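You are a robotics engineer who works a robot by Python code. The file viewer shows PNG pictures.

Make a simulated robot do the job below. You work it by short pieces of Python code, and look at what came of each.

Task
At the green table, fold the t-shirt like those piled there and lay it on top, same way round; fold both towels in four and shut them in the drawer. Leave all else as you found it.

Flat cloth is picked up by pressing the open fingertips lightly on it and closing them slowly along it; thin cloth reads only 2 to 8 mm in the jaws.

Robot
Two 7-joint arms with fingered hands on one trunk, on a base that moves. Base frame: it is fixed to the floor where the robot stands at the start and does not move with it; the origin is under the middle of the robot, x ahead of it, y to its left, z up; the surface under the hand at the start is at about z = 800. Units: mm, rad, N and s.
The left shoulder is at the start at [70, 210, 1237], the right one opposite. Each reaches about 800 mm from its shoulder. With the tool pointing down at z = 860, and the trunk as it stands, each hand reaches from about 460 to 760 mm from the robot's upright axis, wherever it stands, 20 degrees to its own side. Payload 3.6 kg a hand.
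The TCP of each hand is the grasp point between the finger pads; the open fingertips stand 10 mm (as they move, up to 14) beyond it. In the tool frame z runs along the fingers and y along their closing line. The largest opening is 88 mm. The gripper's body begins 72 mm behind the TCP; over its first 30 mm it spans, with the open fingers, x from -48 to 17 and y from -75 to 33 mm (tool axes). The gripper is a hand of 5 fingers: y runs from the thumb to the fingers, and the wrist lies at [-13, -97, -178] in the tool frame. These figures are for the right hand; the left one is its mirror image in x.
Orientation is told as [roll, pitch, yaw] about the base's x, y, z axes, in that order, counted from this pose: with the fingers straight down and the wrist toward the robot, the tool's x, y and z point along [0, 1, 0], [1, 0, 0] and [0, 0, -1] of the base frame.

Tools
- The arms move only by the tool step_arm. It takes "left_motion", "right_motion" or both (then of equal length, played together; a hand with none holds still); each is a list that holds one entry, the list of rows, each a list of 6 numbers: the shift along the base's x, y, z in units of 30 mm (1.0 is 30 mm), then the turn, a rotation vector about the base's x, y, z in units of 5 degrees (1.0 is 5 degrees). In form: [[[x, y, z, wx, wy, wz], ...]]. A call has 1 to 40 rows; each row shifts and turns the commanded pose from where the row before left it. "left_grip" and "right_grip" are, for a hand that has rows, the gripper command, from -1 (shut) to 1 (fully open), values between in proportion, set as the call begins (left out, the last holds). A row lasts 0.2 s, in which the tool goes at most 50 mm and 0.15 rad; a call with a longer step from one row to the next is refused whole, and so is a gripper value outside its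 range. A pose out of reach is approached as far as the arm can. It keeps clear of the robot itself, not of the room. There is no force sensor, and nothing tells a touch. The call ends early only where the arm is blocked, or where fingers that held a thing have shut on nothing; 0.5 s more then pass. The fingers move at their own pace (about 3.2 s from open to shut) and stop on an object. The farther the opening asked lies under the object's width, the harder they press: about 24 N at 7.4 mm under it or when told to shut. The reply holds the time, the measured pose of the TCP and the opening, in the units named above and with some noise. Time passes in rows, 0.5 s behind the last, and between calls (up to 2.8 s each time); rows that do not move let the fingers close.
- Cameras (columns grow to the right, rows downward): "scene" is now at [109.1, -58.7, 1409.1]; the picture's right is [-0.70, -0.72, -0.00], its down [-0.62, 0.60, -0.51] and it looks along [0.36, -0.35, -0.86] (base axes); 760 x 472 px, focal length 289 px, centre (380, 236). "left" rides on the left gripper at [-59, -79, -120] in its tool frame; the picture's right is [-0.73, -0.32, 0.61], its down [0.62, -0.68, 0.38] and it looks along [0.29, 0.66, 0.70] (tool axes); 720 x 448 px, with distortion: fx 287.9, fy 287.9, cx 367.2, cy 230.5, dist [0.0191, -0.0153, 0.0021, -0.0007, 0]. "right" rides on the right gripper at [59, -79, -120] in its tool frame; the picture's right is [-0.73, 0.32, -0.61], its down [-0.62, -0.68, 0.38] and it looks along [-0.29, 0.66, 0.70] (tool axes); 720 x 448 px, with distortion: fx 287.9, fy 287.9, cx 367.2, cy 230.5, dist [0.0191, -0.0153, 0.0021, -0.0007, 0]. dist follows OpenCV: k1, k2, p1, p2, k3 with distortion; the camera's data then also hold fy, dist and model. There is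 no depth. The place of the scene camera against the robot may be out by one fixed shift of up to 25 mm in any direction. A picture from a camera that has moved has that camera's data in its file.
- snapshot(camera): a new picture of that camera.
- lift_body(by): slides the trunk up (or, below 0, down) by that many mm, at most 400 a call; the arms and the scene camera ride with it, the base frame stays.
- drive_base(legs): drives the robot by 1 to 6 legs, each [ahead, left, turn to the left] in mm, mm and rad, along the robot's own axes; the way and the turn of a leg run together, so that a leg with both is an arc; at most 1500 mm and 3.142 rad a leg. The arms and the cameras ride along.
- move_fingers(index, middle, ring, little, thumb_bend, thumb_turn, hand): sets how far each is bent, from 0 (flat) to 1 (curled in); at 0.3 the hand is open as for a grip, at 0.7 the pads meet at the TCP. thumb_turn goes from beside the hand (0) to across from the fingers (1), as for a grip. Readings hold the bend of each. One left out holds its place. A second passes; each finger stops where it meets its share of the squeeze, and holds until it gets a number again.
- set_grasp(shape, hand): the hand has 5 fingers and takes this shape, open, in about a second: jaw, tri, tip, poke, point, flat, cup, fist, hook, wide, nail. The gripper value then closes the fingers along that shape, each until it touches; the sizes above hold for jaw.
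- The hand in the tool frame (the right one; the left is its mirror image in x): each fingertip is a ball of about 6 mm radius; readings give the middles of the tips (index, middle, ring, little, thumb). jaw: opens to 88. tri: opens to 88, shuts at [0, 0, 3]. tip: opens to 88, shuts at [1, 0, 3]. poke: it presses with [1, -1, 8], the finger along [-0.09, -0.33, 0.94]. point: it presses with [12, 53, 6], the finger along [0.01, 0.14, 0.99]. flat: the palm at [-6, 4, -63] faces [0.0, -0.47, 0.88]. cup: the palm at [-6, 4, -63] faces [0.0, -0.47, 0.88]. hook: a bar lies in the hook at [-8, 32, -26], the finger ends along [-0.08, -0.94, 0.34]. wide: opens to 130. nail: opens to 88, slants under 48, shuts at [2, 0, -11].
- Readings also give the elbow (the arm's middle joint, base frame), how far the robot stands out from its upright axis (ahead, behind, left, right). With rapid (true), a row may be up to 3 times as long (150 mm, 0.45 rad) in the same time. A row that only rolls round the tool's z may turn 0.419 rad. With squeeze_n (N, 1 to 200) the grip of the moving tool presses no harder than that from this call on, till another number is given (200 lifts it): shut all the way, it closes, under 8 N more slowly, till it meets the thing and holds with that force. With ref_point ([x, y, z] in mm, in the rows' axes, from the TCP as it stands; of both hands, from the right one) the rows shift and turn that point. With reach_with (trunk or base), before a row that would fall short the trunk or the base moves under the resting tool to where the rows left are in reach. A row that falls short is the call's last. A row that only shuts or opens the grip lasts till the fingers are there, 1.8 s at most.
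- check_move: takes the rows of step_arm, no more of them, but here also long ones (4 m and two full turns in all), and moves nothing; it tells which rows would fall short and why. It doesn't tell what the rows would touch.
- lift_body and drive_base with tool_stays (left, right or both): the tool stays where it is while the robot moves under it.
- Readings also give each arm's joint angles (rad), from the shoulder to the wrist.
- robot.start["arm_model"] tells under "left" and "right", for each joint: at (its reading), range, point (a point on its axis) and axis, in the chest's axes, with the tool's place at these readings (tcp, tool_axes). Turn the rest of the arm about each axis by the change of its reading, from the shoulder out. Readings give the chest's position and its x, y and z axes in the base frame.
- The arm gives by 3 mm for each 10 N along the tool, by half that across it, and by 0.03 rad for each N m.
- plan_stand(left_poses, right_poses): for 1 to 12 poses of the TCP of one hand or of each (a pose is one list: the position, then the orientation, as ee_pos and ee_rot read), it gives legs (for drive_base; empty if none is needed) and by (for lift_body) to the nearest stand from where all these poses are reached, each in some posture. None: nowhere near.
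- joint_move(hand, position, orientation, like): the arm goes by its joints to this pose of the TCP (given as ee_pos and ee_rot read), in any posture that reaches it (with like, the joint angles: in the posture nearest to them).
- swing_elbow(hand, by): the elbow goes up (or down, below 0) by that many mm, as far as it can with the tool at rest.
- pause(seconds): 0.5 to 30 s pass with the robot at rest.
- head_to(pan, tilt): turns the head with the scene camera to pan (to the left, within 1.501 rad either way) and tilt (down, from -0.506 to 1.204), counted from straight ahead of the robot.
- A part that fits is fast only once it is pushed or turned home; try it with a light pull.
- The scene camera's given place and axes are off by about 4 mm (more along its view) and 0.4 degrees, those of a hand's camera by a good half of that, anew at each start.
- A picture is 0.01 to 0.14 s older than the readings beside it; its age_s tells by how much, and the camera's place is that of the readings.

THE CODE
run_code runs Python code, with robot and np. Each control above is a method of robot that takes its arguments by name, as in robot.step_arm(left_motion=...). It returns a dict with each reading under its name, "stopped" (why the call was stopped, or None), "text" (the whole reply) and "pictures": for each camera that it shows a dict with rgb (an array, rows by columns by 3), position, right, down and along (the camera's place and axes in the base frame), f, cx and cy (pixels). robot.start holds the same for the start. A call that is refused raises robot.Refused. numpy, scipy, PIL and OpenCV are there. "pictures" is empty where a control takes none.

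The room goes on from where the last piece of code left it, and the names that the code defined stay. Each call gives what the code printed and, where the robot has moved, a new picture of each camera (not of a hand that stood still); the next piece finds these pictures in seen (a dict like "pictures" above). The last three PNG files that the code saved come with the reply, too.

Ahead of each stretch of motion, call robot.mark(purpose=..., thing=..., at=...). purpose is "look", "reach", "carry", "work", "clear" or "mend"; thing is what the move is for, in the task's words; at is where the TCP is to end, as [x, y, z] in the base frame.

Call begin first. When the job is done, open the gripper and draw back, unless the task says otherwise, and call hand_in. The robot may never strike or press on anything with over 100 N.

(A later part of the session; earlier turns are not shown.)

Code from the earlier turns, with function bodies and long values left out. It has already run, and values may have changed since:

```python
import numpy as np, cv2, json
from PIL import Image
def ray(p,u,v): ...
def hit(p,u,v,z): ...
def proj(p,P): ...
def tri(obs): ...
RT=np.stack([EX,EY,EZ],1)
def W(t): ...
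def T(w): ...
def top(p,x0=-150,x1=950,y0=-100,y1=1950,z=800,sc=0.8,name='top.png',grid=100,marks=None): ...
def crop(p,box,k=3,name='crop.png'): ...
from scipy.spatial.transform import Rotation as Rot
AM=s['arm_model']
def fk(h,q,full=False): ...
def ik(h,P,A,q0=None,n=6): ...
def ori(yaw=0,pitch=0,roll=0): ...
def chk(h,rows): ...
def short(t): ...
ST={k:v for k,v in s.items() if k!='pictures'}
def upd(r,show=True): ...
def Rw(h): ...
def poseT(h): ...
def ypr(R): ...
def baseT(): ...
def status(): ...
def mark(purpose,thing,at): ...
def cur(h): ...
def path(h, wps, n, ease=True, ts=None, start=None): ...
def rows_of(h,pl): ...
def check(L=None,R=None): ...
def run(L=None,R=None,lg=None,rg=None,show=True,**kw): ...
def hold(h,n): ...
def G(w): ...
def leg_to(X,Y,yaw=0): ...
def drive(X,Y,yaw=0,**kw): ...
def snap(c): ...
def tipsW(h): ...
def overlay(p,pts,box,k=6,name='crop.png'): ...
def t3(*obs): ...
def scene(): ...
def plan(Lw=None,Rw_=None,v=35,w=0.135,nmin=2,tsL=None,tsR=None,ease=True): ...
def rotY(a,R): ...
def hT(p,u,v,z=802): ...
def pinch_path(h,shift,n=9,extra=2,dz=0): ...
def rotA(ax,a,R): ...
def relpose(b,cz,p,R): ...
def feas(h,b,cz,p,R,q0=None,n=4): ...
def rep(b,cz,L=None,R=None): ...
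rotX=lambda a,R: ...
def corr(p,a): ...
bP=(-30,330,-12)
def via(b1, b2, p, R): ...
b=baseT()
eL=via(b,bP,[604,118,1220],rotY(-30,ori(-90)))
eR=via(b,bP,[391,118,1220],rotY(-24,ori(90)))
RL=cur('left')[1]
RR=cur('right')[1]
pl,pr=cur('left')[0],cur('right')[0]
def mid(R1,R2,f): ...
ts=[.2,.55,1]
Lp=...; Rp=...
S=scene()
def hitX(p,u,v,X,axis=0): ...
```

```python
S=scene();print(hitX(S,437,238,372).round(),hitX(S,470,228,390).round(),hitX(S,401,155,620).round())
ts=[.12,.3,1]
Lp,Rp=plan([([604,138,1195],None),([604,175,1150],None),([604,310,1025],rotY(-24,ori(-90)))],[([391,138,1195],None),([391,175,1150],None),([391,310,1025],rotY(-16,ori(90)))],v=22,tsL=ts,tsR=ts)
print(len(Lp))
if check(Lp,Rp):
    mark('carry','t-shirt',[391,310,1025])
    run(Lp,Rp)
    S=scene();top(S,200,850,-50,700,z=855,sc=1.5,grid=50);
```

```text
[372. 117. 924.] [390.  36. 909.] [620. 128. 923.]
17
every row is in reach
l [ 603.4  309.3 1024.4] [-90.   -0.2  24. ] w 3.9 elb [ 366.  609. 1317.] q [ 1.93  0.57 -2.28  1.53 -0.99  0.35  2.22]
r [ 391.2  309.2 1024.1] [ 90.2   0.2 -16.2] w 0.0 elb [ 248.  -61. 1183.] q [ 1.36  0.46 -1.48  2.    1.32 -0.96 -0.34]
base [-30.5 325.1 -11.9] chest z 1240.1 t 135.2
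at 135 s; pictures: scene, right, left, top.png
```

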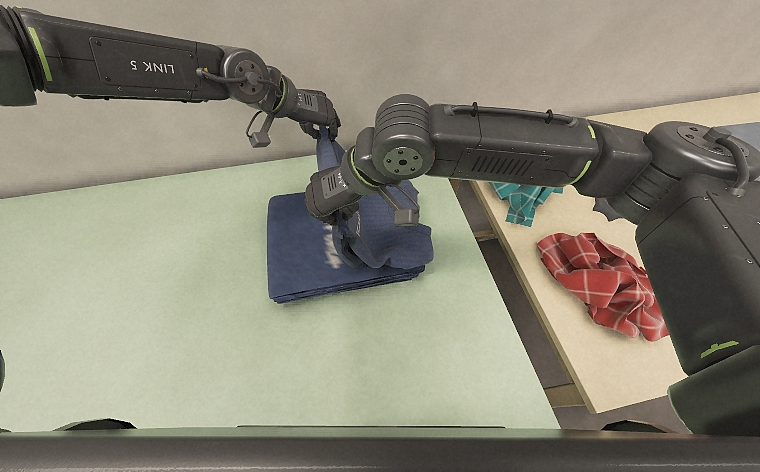

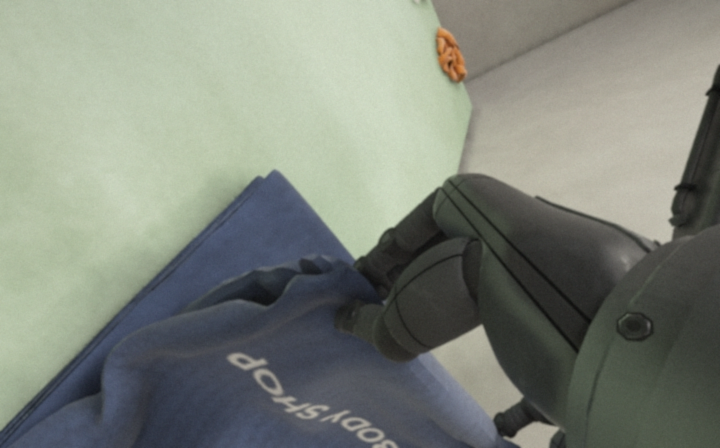

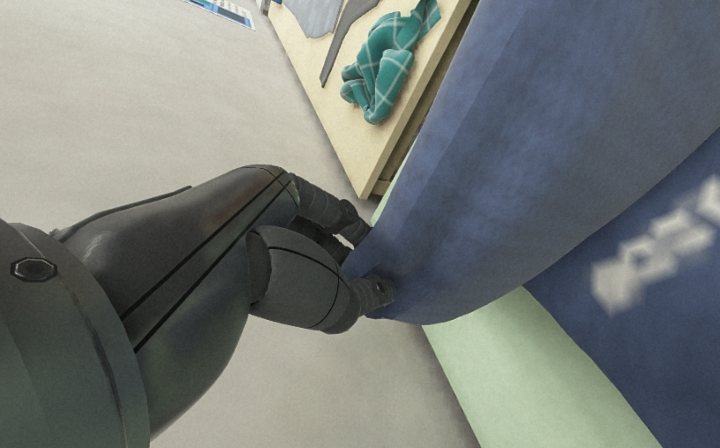

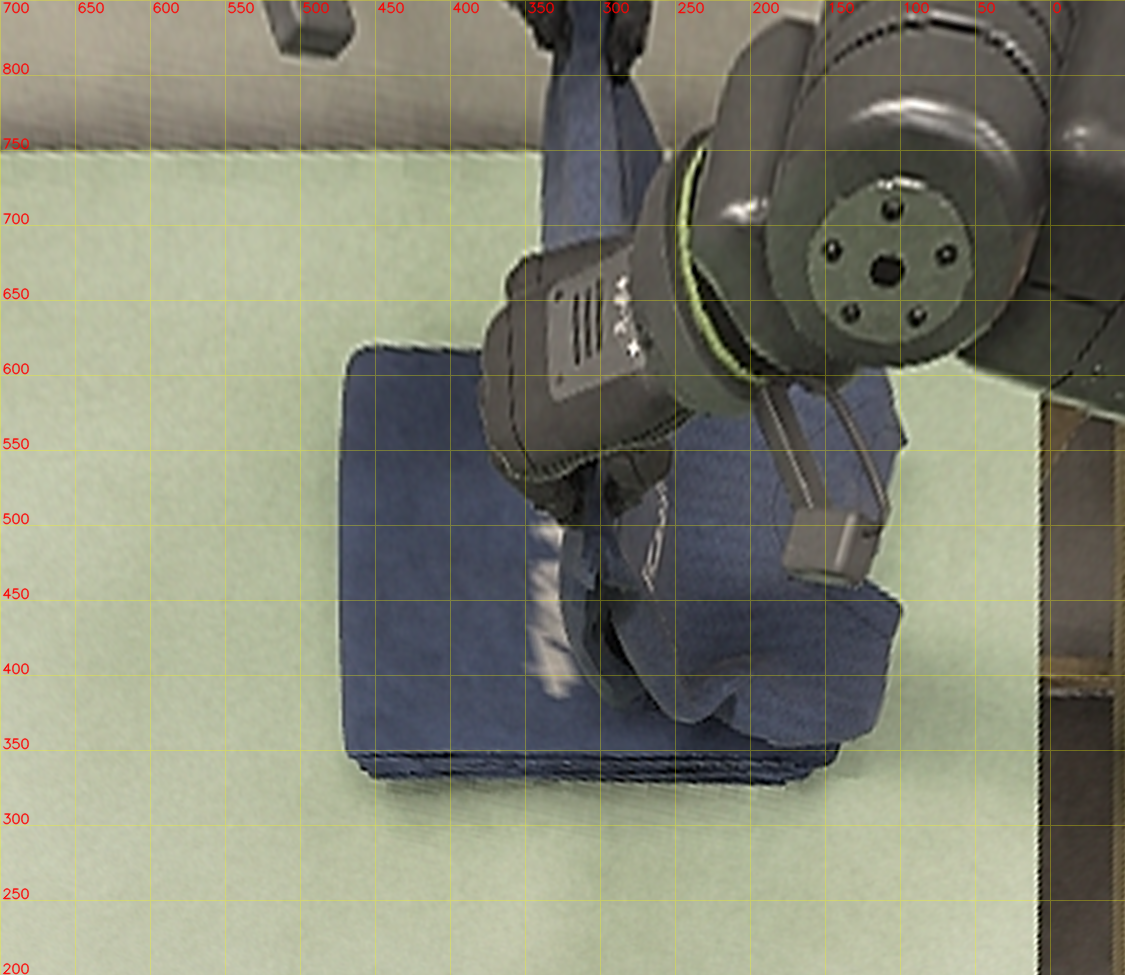

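```python
ts=[.55,1]
Lp,Rp=plan([([601,392,950],rotY(-18,ori(-90))),([599,440,884],rotY(-14,ori(-90)))],[([388,392,950],rotY(-8,ori(90))),([386,440,884],rotY(-3,ori(90)))],v=20,tsL=ts,tsR=ts)
print(len(Lp))
if check(Lp,Rp):
    mark('carry','t-shirt',[386,440,884])
    run(Lp,Rp)
    S=scene();top(S,200,850,-50,700,z=862,sc=1.5,grid=50);
```

```text
13
every row is in reach
l [599.  439.2 884.2] [-90.   -0.2  14.2] w 3.9 elb [ 346.  672. 1202.] q [ 1.47  0.82 -2.01  1.28 -0.78  0.57  1.65]
r [386.3 439.8 883.7] [89.8  0.  -3.1] w 0.0 elb [ 273.   75. 1108.] q [ 1.14  0.   -1.63  1.44  1.34 -0.83 -0.4 ]
base [-30.5 325.1 -11.9] chest z 1237.6 t 138.4
at 138 s; pictures: scene, right, left, top.png
```

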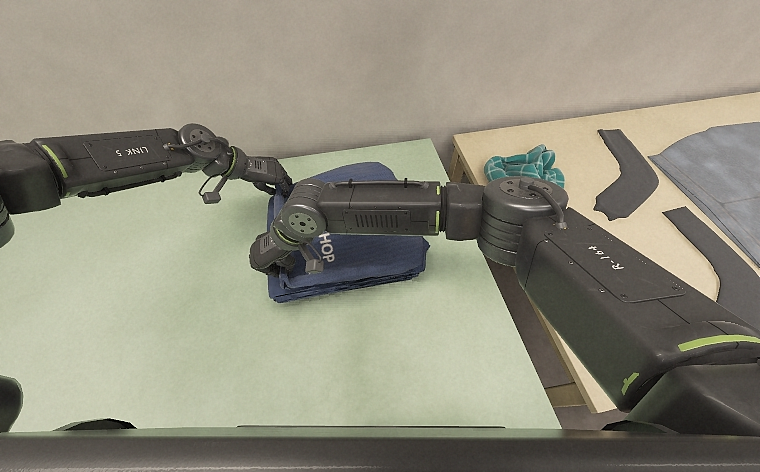

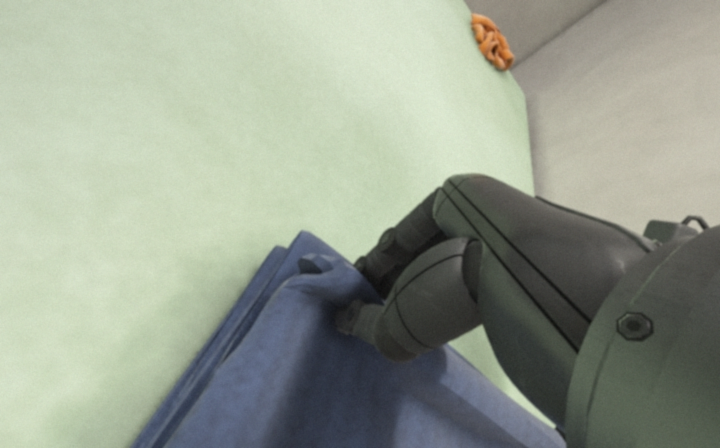

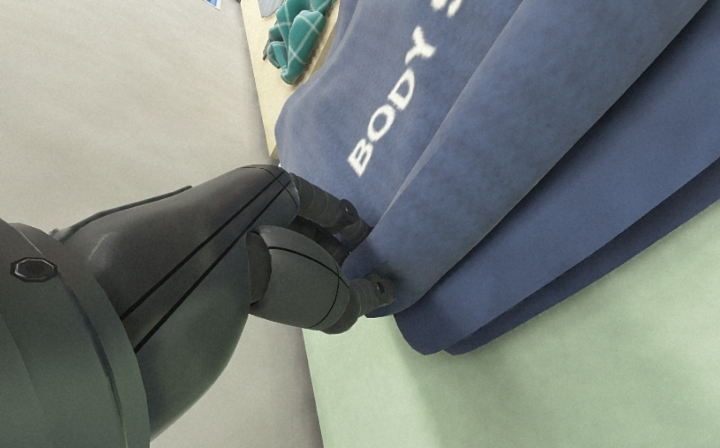

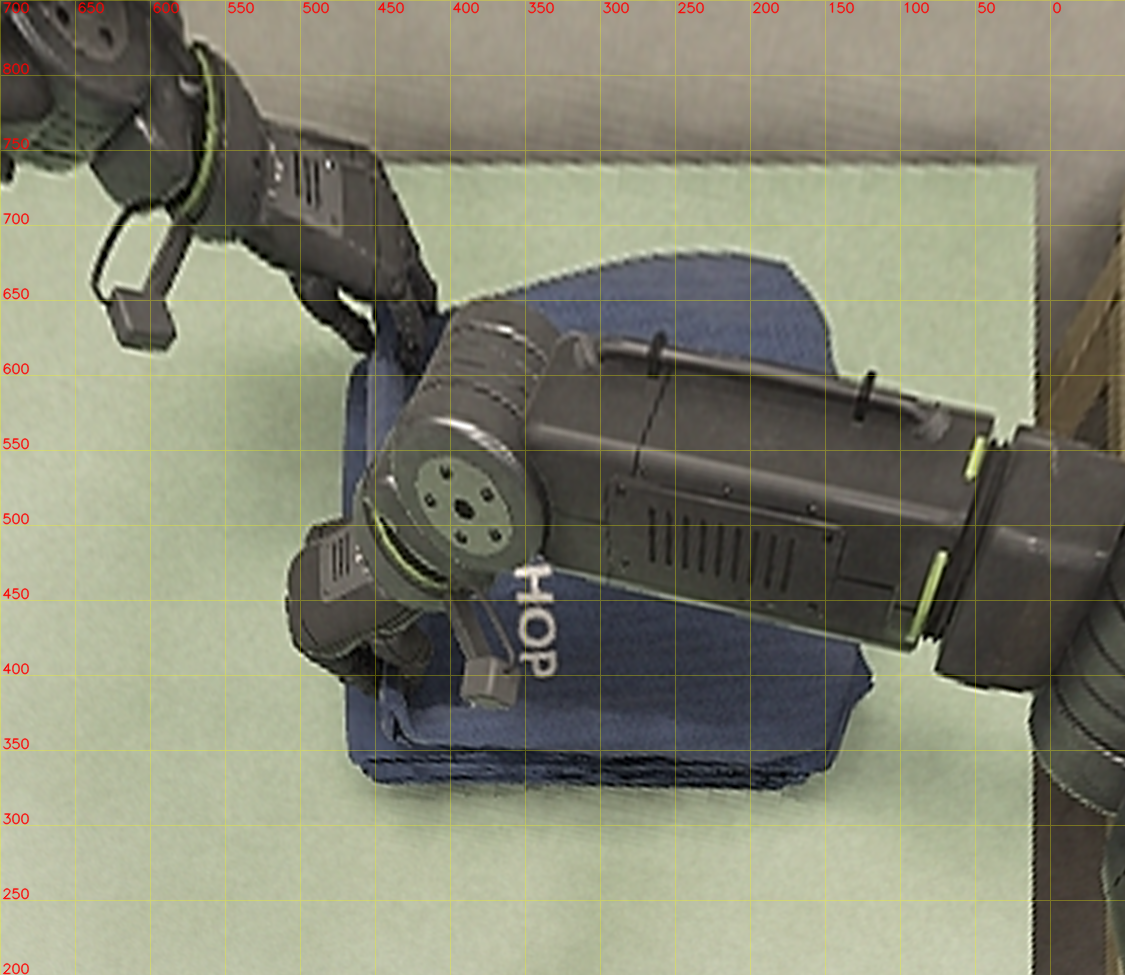

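```python
mark('clear','t-shirt',[370,480,940])
run(path('left',[([599,456,874],None)],7),path('right',[([386,458,873],None)],7),G(50),G(50),show=False)
Lp,Rp=plan([([597,470,900],None),([560,560,960],rotY(-18,ori(-70)))],[([386,466,900],None),([330,330,975],ori(70,-5)),([260,130,965],ori(40,-12))],v=36,tsL=[.25,1],tsR=[.2,.6,1])
if check(Lp,Rp): run(Lp,Rp)
S=scene();top(S,200,850,-50,700,z=866,sc=1.5,grid=50);crop(S,(240,140,460,320),5,'a.png')
```

```text
right hand would fall short: row 16, 17, 18, 19 (row 16: joint 4 at its end (1 is at the shoulder); short by 10.0 mm and 0.017 rad; the last pose is in reach with the trunk moved by 50.0 mm; with reach_with the robot looks for a place from which the rows are in reach)
at 140 s; pictures: scene, right, left, top.png, a.png
```

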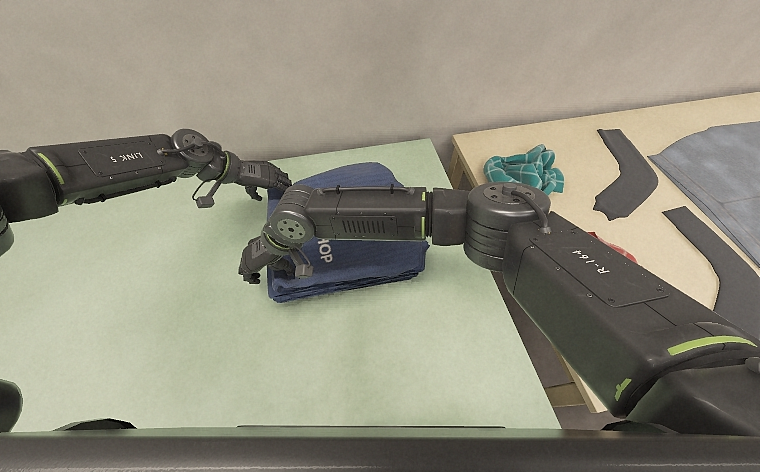

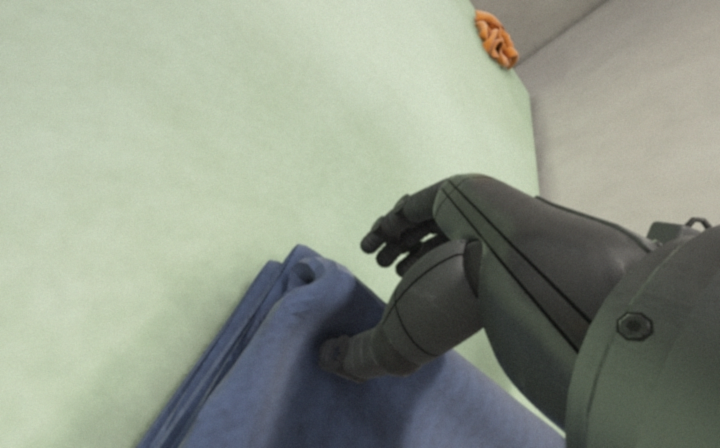

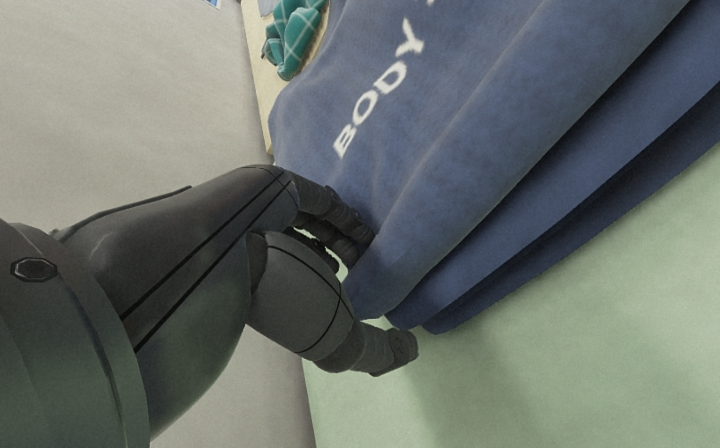

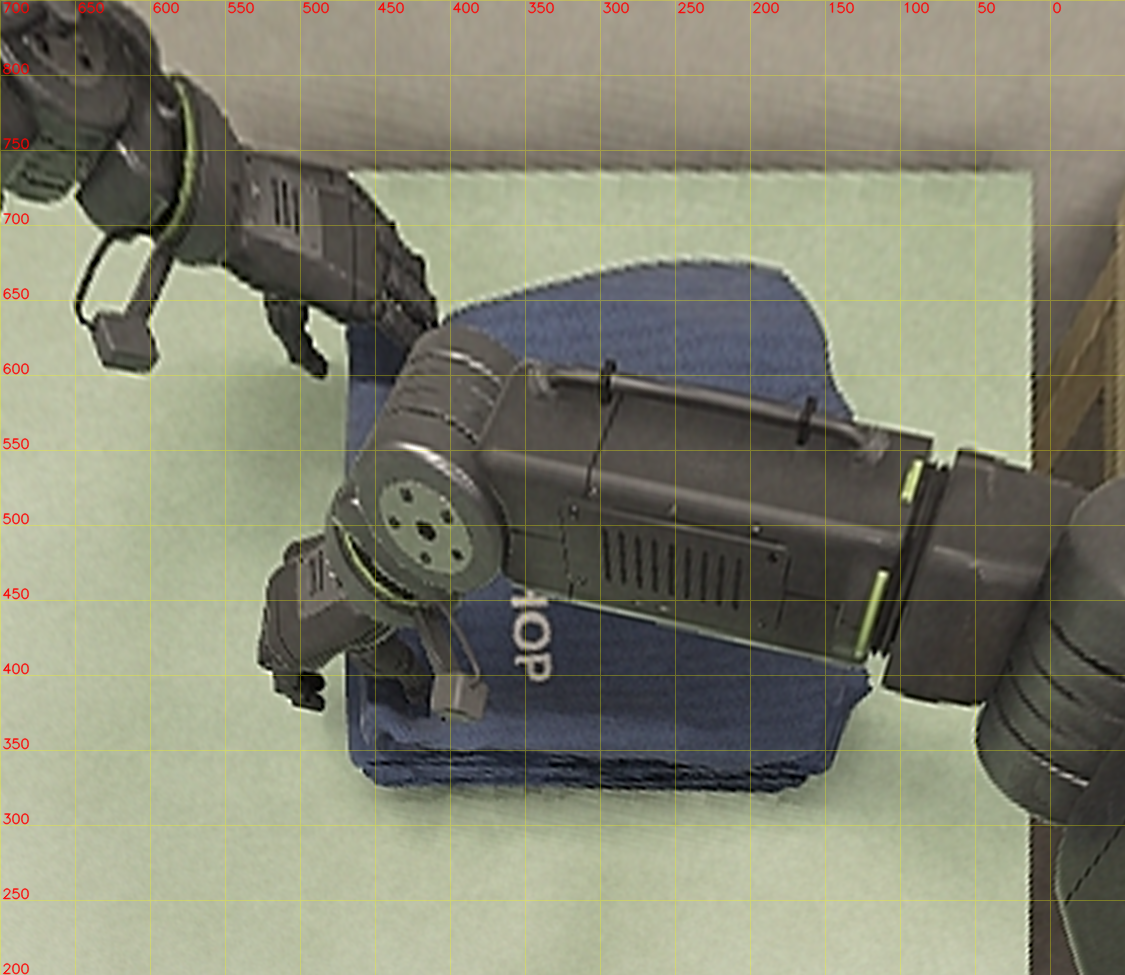

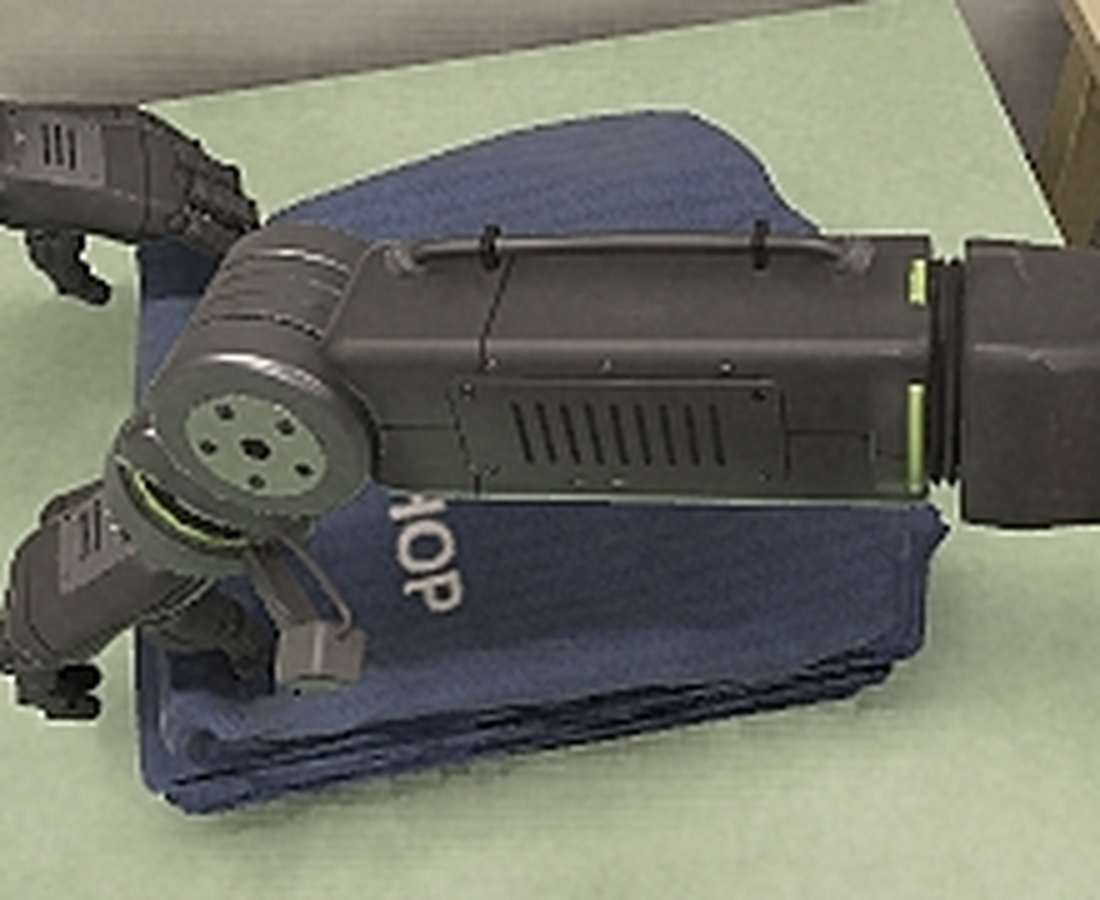

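```python
Lp,Rp=plan([([598,482,880],None),([596,500,905],None),([560,570,955],rotY(-18,ori(-70)))],[([386,484,879],None),([386,497,905],None),([385,330,965],ori(70,-5)),([410,70,955],ori(40,-12))],v=36,tsL=[.2,.35,1],tsR=[.17,.3,.62,1])
print(len(Lp))
if check(Lp,Rp): run(Lp,Rp)
S=scene();top(S,200,850,-50,700,z=866,sc=1.5,grid=50);crop(S,(240,140,460,320),5,'a.png')
```

```text
26
every row is in reach
l [560.7 569.5 955. ] [-70.9  -5.9  16.9] w 49.9 elb [ 241.  781. 1235.] q [ 1.7   1.32 -2.1   1.68 -1.    0.46  1.95]
r [410.1  69.1 954.3] [ 39.9 -11.8  -0.1] w 49.1 elb [  77. -183. 1169.] q [ 1.09  1.14 -1.42  2.02  1.28 -0.54 -0.02]
base [-30.5 325.1 -11.9] chest z 1236.3 t 149.2
at 149 s; pictures: scene, right, left, top.png, a.png
```

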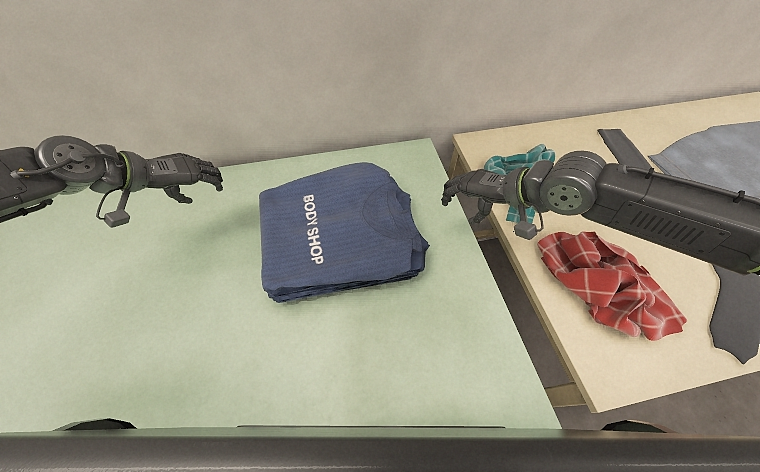

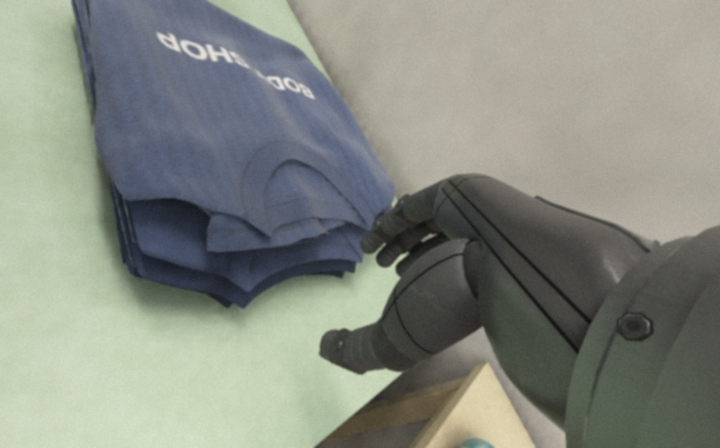

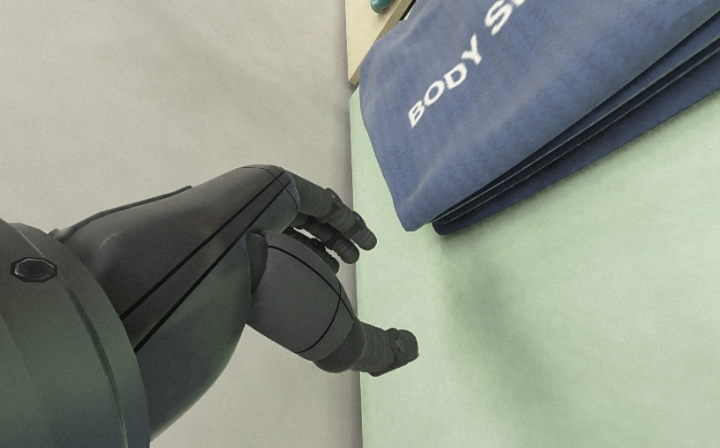

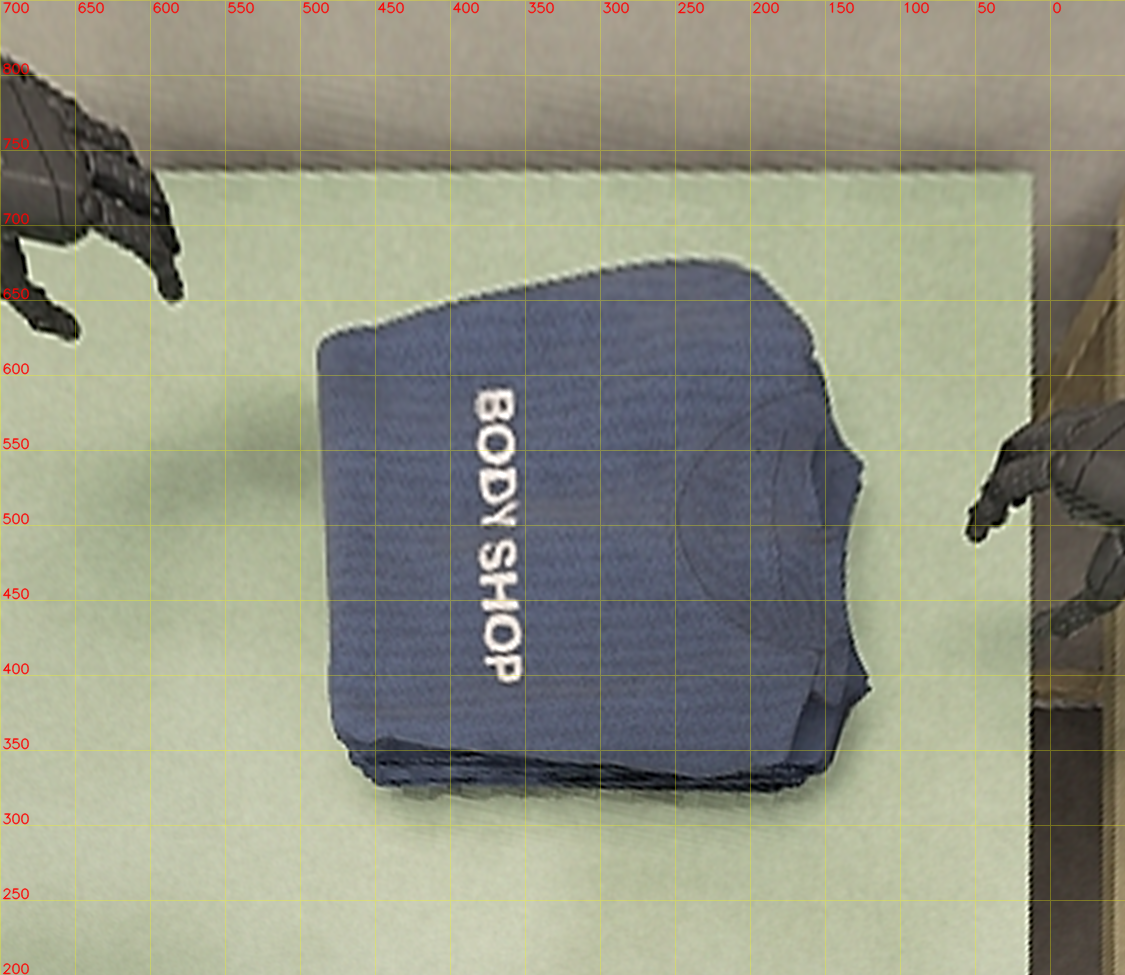

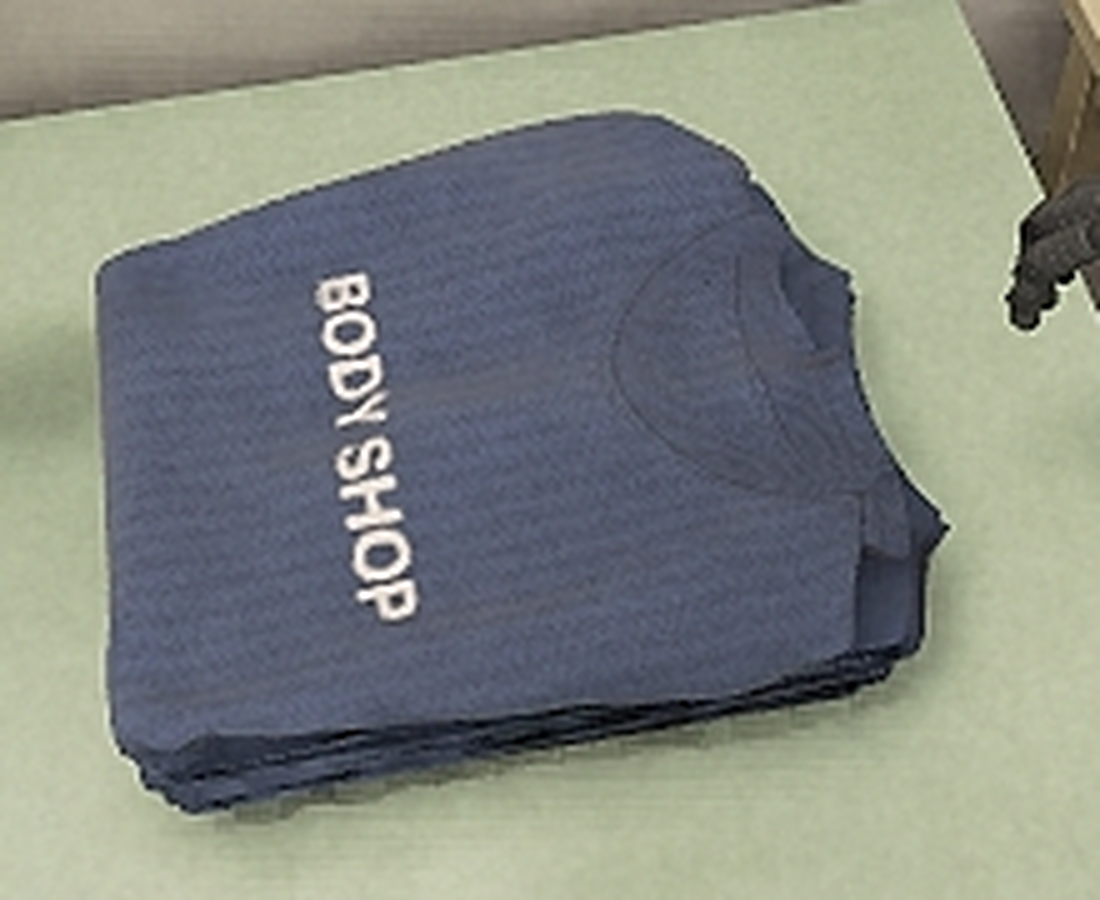

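```python
l=snap('left');r=snap('right')
print(T(l['position']),T(r['position']),T(S['position']))
for z in(855,870,885):
    print(z,'L',[hT(l,u,v,z).round()[:2] for u,v in[(405,231),(375,150),(360,90),(362,62),(375,42)]],'S',[hT(S,u,v,z).round()[:2] for u,v in[(260,194),(310,175),(365,162),(389,174)]])
t3((l,405,231),(S,260,194));t3((r,208,213),(S,411,239));t3((r,128,200),(S,411,270));t3((l,413,125),(S,304,195))
a=top(l,250,800,50,600,z=868,sc=1.3,grid=50,name=None);b=top(r,250,800,50,600,z=868,sc=1.3,grid=50,name=None)
Image.fromarray(np.hstack([a,b])).save('a.png');crop(r,(60,0,420,330),3.5,'b.png')
```

```text
[ 445.34350931  623.73308291 1044.        ] [ 293.34763161   48.60459886 1055.9       ] [  95.24714462  293.01580634 1411.4       ]
855 L [array([632., 469.]), array([668., 315.]), array([693., 142.]), array([680.,  70.]), array([638.,  70.])] S [array([628., 490.]), array([668., 361.]), array([686., 210.]), array([629., 156.])]
870 L [array([618., 481.]), array([650., 340.]), array([673., 180.]), array([661., 114.]), array([623., 114.])] S [array([614., 484.]), array([653., 359.]), array([670., 212.]), array([614., 160.])]
885 L [array([603., 493.]), array([633., 364.]), array([653., 218.]), array([643., 158.]), array([608., 158.])] S [array([599., 479.]), array([637., 358.]), array([654., 215.]), array([600., 163.])]
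[613.  483.8 872.6] [1.4 1.4]
[390.6 161.3 888.1] [9.1 9.1]
[341.4 176.7 871.9] [3.4 3.4]
[575.8 377.2 880.7] [1.9 1.9]
at 149 s; pictures: a.png, b.png
```

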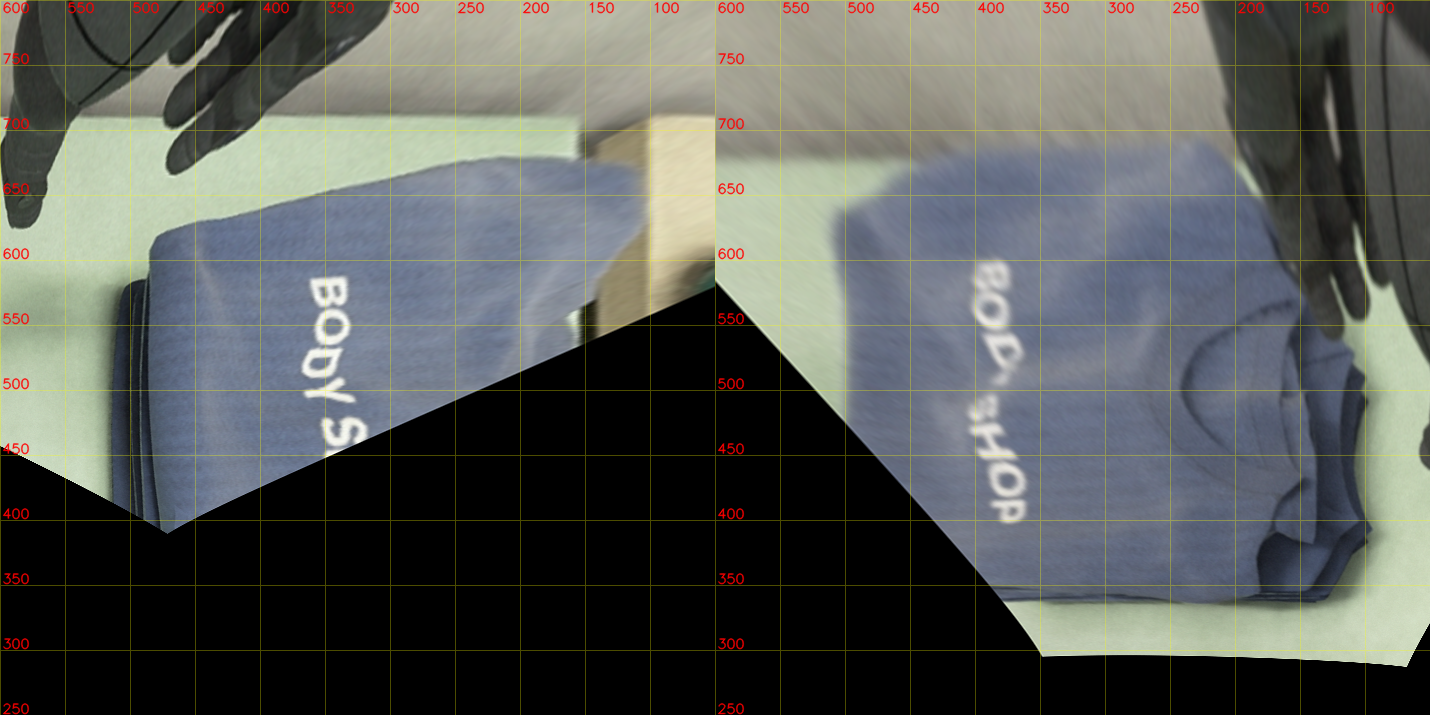

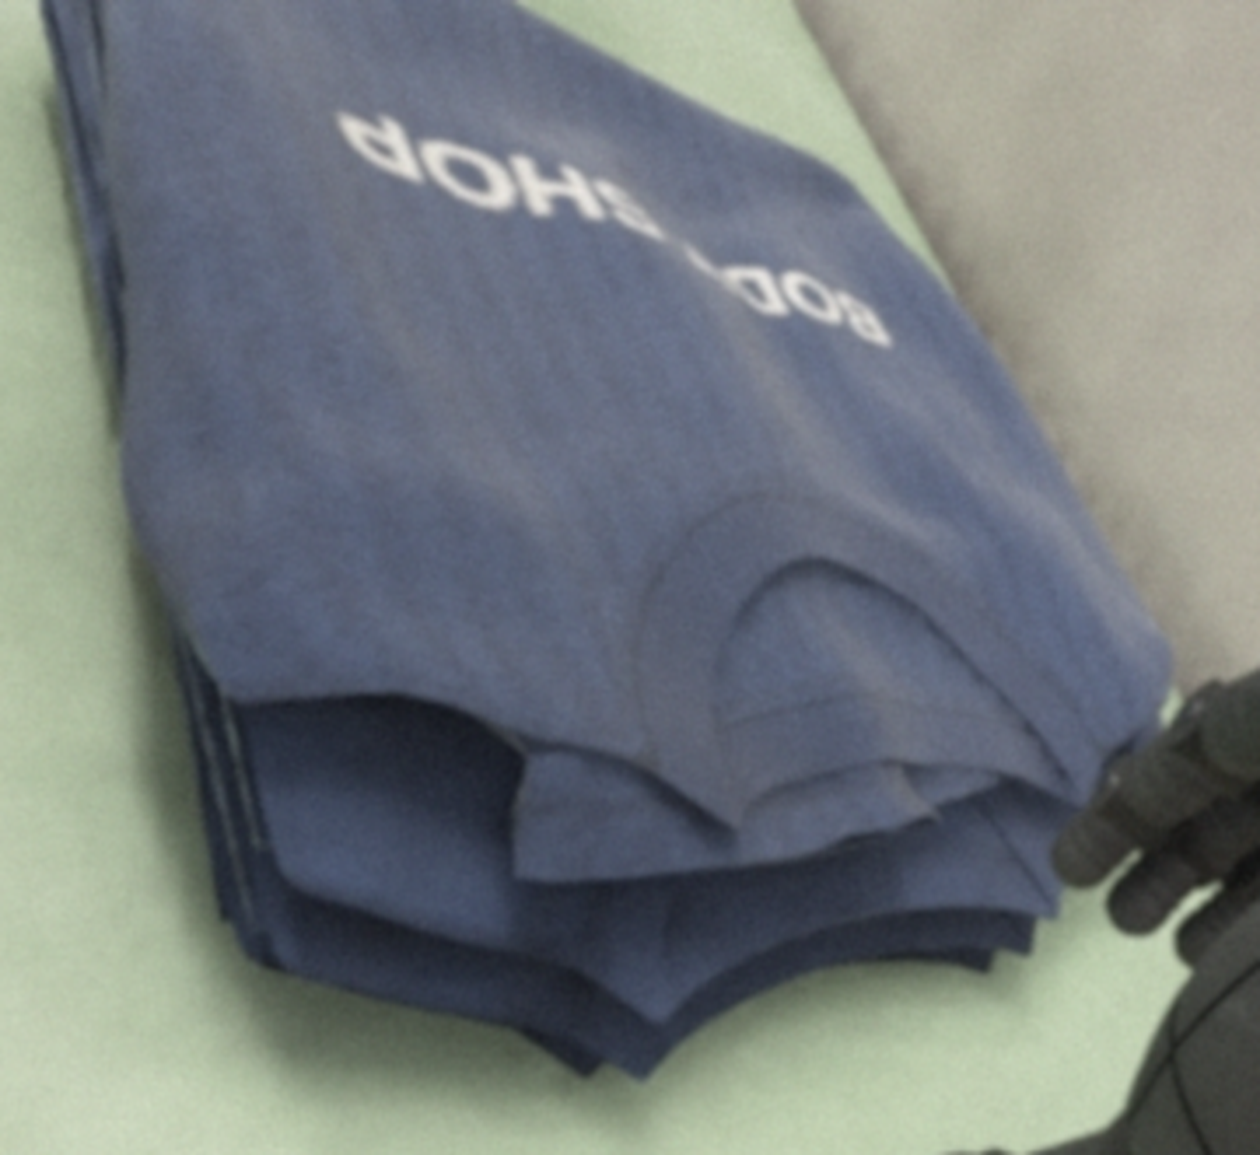

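```python
CAM={'left':(np.array([-59,-79,-120.]),np.array([-0.73,-0.32,0.61]),np.array([0.62,-0.68,0.38]),np.array([0.29,0.66,0.70])),
     'right':(np.array([59,-79,-120.]),np.array([-0.73,0.32,-0.61]),np.array([-0.62,-0.68,0.38]),np.array([-0.29,0.66,0.70]))}
def fkT(h,q,b=None,cz=None):
    b=baseT() if b is None else b;cz=cz or ST['chest position'][2]
    Rb=Rot.from_euler('z',b[2],degrees=True).as_matrix();P,A,pts=fk(h,q,True);o=np.array([b[0],b[1],cz])
    return Rb@P+o,Rb@A,pts@Rb.T+o
def camuv(h,p,R,X):
    c,r_,d_,a_=CAM[h];v=R.T@(np.array(X)-p)-c;z=v@a_
    return 367+288*(v@r_)/z,230+288*(v@d_)/z,z,p+R@c
from scipy.optimize import minimize
q0=np.array(ST['left_joint angles']);p0,R0_=poseT('left');lo,hi=np.array(AM['left']['range']).T
def cost(q):
    p,R,pts=fkT('left',q);u,v,z,c=camuv('left',p,R,[650,260,840])
    pen=max(0,665-c[0])**2+max(0,440-u)**2*.1+max(0,u-680)**2*.1+max(0,30-v)**2*.1+max(0,v-400)**2*.1+max(0,100-z)**2+max(0,930-p[2])**2+max(0,p[0]-740)**2+max(0,c[2]-1050)**2+max(0,np.linalg.norm(pts[5]-pts[1])-588)**2
    return pen+np.linalg.norm(p-p0)**2*0.003+100*Rot.from_matrix(R@R0_.T).magnitude()**2
for k in range(3):
    res=minimize(cost,np.clip(q0+np.random.randn(7)*0.4*k,lo+.1,hi-.1),bounds=list(zip(lo+.08,hi-.08)),method='L-BFGS-B',options=dict(maxiter=150))
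    p,R,pts=fkT('left',res.x);print(round(res.fun),p.round(),ypr(R).round(),res.x.round(2),[np.round(x) for x in camuv('left',p,R,[650,260,840])],np.degrees(Rot.from_matrix(R@R0_.T).magnitude()).round())
```

```text
282 [ 740.  472. 1034.] [-120.    6.   60.] [ 1.38  0.66 -1.51  0.58 -0.49  1.05  0.33] [np.float64(439.0), np.float64(81.0), np.float64(352.0), array([ 663.,  605., 1050.])] 66.0
282 [ 740.  472. 1034.] [-120.    6.   60.] [ 1.3   0.65 -1.24  0.58 -0.75  1.09  0.39] [np.float64(439.0), np.float64(81.0), np.float64(352.0), array([ 663.,  605., 1050.])] 66.0
30302 [ 713.  353. 1036.] [-66. -39. 117.] [ 0.96 -0.09 -1.09  0.19  1.38  1.33 -1.71] [np.float64(274.0), np.float64(564.0), np.float64(-54.0), array([642., 315., 903.])] 106.0
at 149 s; pictures: none, as the robot has not moved
```

```python
Lp,_=plan([([742,500,985],ori(-122,4,60))],None,v=30)
if check(Lp):
    mark('look','t-shirt',[742,500,985])
    run(Lp);l=snap('left');print(T(l['position']).round());crop(l,(300,0,660,260),4,'a.png')
```

```text
left hand would fall short: row 11 (row 11: the arm is stretched; short by 12.0 mm and 0.07 rad; the last pose is in reach with the trunk moved by -100.0 mm; with reach_with the robot looks for a place from which the rows are in reach)
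at 149 s; pictures: scene
```

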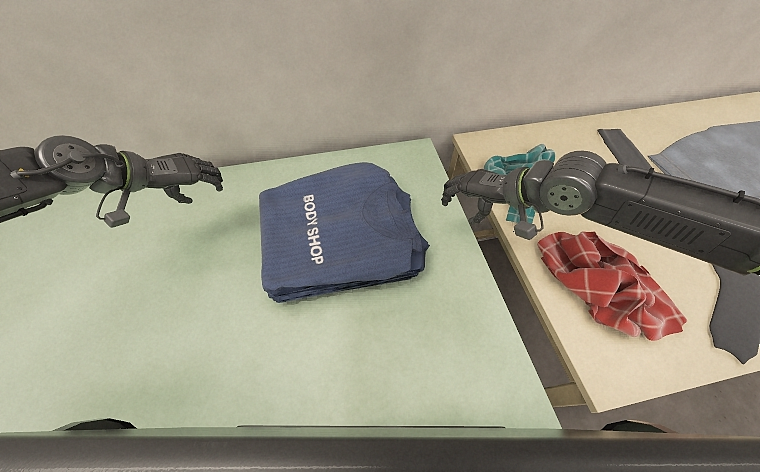

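```python
Lp,_=plan([([736,455,1020],ori(-120,6,60))],None,v=30)
if check(Lp):
    mark('look','t-shirt',[736,455,1020])
    run(Lp);l=snap('left');print(T(l['position']).round());crop(l,(300,0,660,260),4,'a.png')
```

```text
every row is in reach
l [ 736.3  454.4 1019.8] [-120.     5.8   59.9] w 49.9 elb [ 361.  634. 1179.] q [ 1.33  0.68 -1.44  0.69 -0.57  0.99  0.38]
r [410.   68.8 954.8] [ 40.  -11.8  -0.1] w 49.1 elb [  76. -184. 1169.] q [ 1.09  1.14 -1.42  2.02  1.27 -0.55 -0.02]
base [-30.5 325.1 -11.9] chest z 1236.3 t 152.1
[ 660.  589. 1037.]
at 152 s; pictures: scene, left, a.png
```

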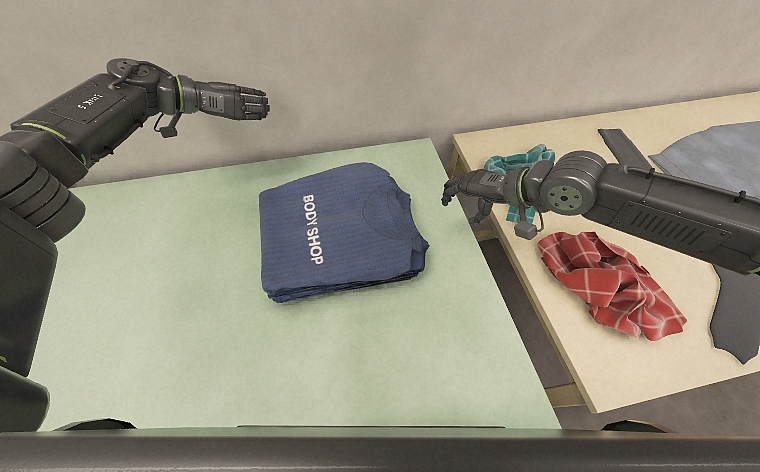

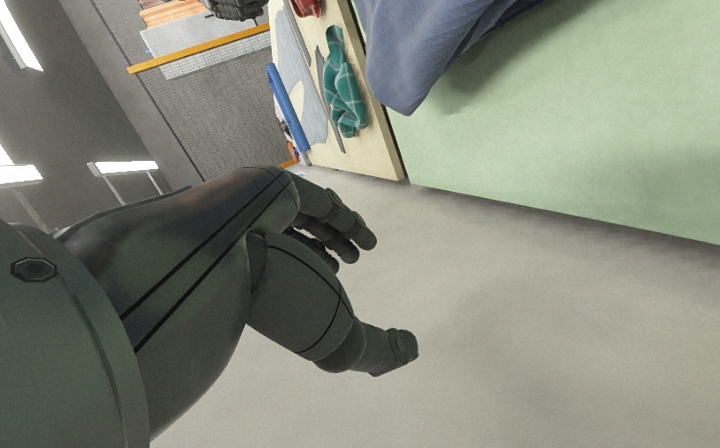

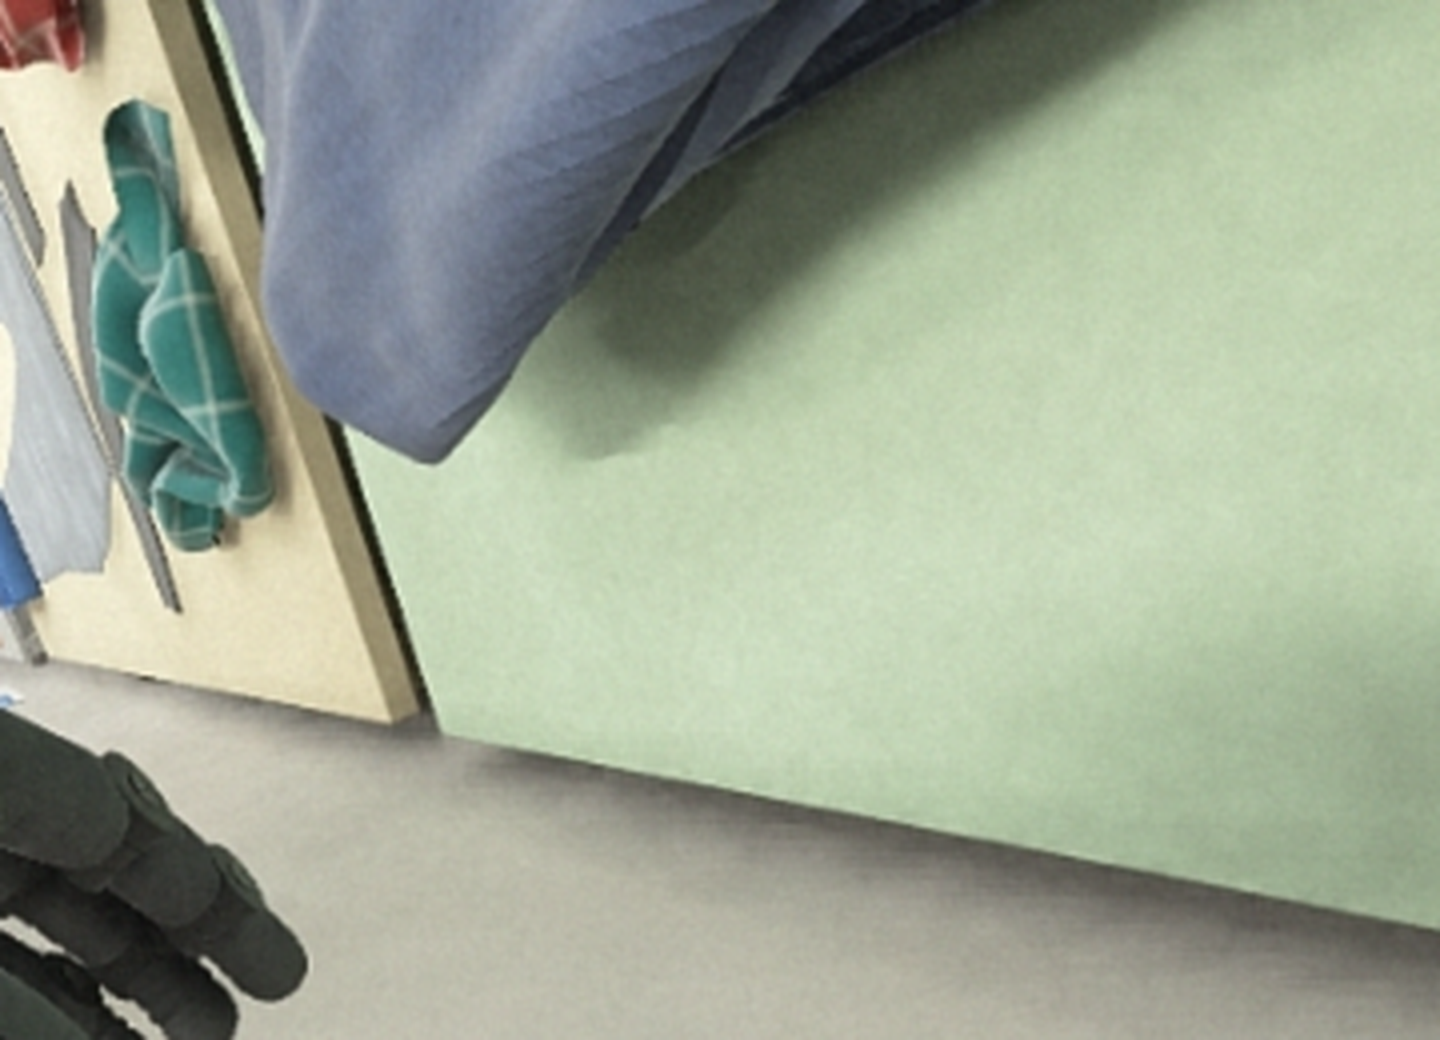

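```python
for z in(830,850,870,885): print(z,[hT(l,u,v,z).round()[:2] for u,v in[(408,115),(380,102),(367,75),(443,73),(475,40),(545,0)]])
top(l,500,850,50,600,z=860,sc=2,grid=50);
```

```text
830 [array([670., 144.]), array([632.,  46.]), array([580.,  25.]), array([639., 264.]), array([626., 327.]), array([627., 403.])]
850 [array([669., 187.]), array([635.,  98.]), array([588.,  80.]), array([641., 295.]), array([629., 352.]), array([630., 421.])]
870 [array([668., 230.]), array([638., 151.]), array([595., 134.]), array([643., 327.]), array([633., 377.]), array([634., 439.])]
885 [array([667., 262.]), array([640., 190.]), array([601., 175.]), array([644., 350.]), array([635., 396.]), array([636., 452.])]
at 152 s; pictures: top.png
```

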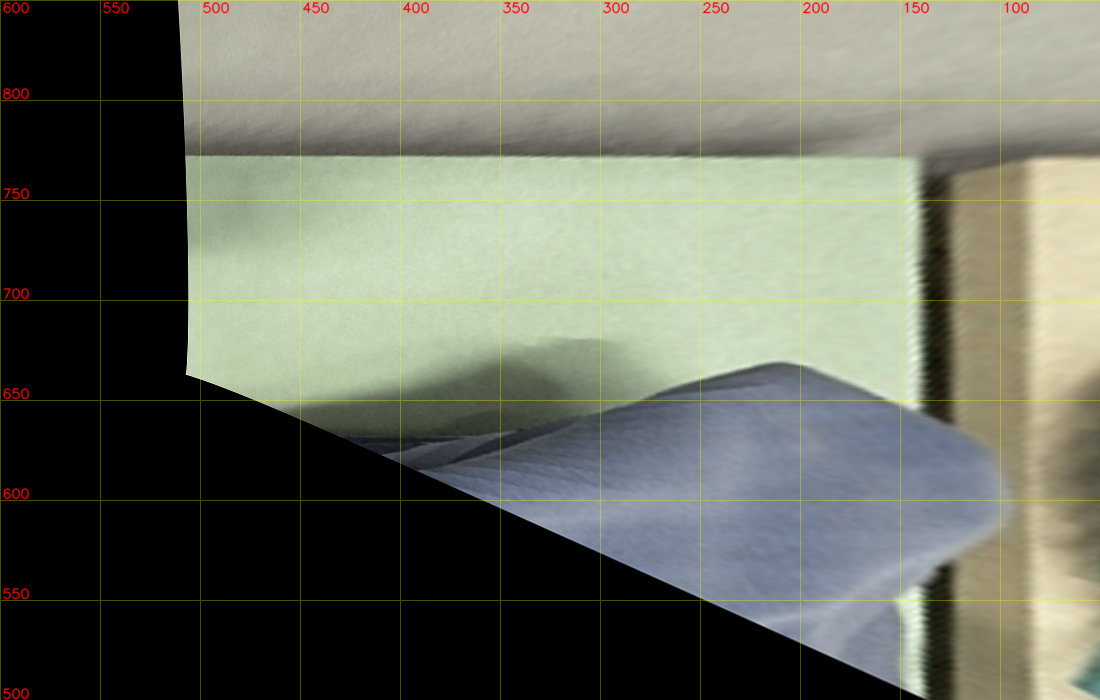

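```python
RLn=ori(-35,-20)
Lp,Rp=plan([([715,330,975],mid(cur('left')[1],RLn,.6)),([700,222,915],RLn),([694,218,862],RLn)],[([350,150,940],ori(20,-5)),([318,200,905],ori(8,0)),([318,205,867],ori(8,0))],v=26,tsL=[.45,.8,1],tsR=[.45,.8,1])
print(len(Lp))
if check(Lp,Rp):
    mark('work','t-shirt',[694,218,862])
    run(Lp,Rp,G(4),G(4))
    Lp=path('left',[([652,222,864],None)],6);Rp=path('right',[([337,205,867],None)],6)
    if check(Lp,Rp): run(Lp,Rp)
```

```text
21
every row is in reach
l [694.1 217.1 862.5] [-35.  -20.    0.1] w 4.3 elb [ 373.  460. 1156.] q [ 1.37  0.08 -2.3   0.69  0.13 -0.11  2.01]
r [318.1 203.8 866.4] [ 8.1 -0.1  0.2] w 3.5 elb [ 157. -106. 1081.] q [ 0.93  0.69 -1.68  2.27  0.22 -1.35  1.38]
base [-30.5 325.1 -11.9] chest z 1236.4 t 157.6
every row is in reach
l [652.3 221.9 864.8] [-35.  -20.    0.1] w 4.3 elb [ 382.  509. 1167.] q [ 1.39  0.25 -2.15  1.06  0.13 -0.34  1.83]
r [336.9 204.3 866.7] [ 8.1 -0.1  0.2] w 3.5 elb [ 165. -102. 1084.] q [ 0.95  0.67 -1.66  2.22  0.26 -1.32  1.35]
base [-30.5 325.1 -11.9] chest z 1236.0 t 159.4
at 159 s; pictures: scene, right, left
```

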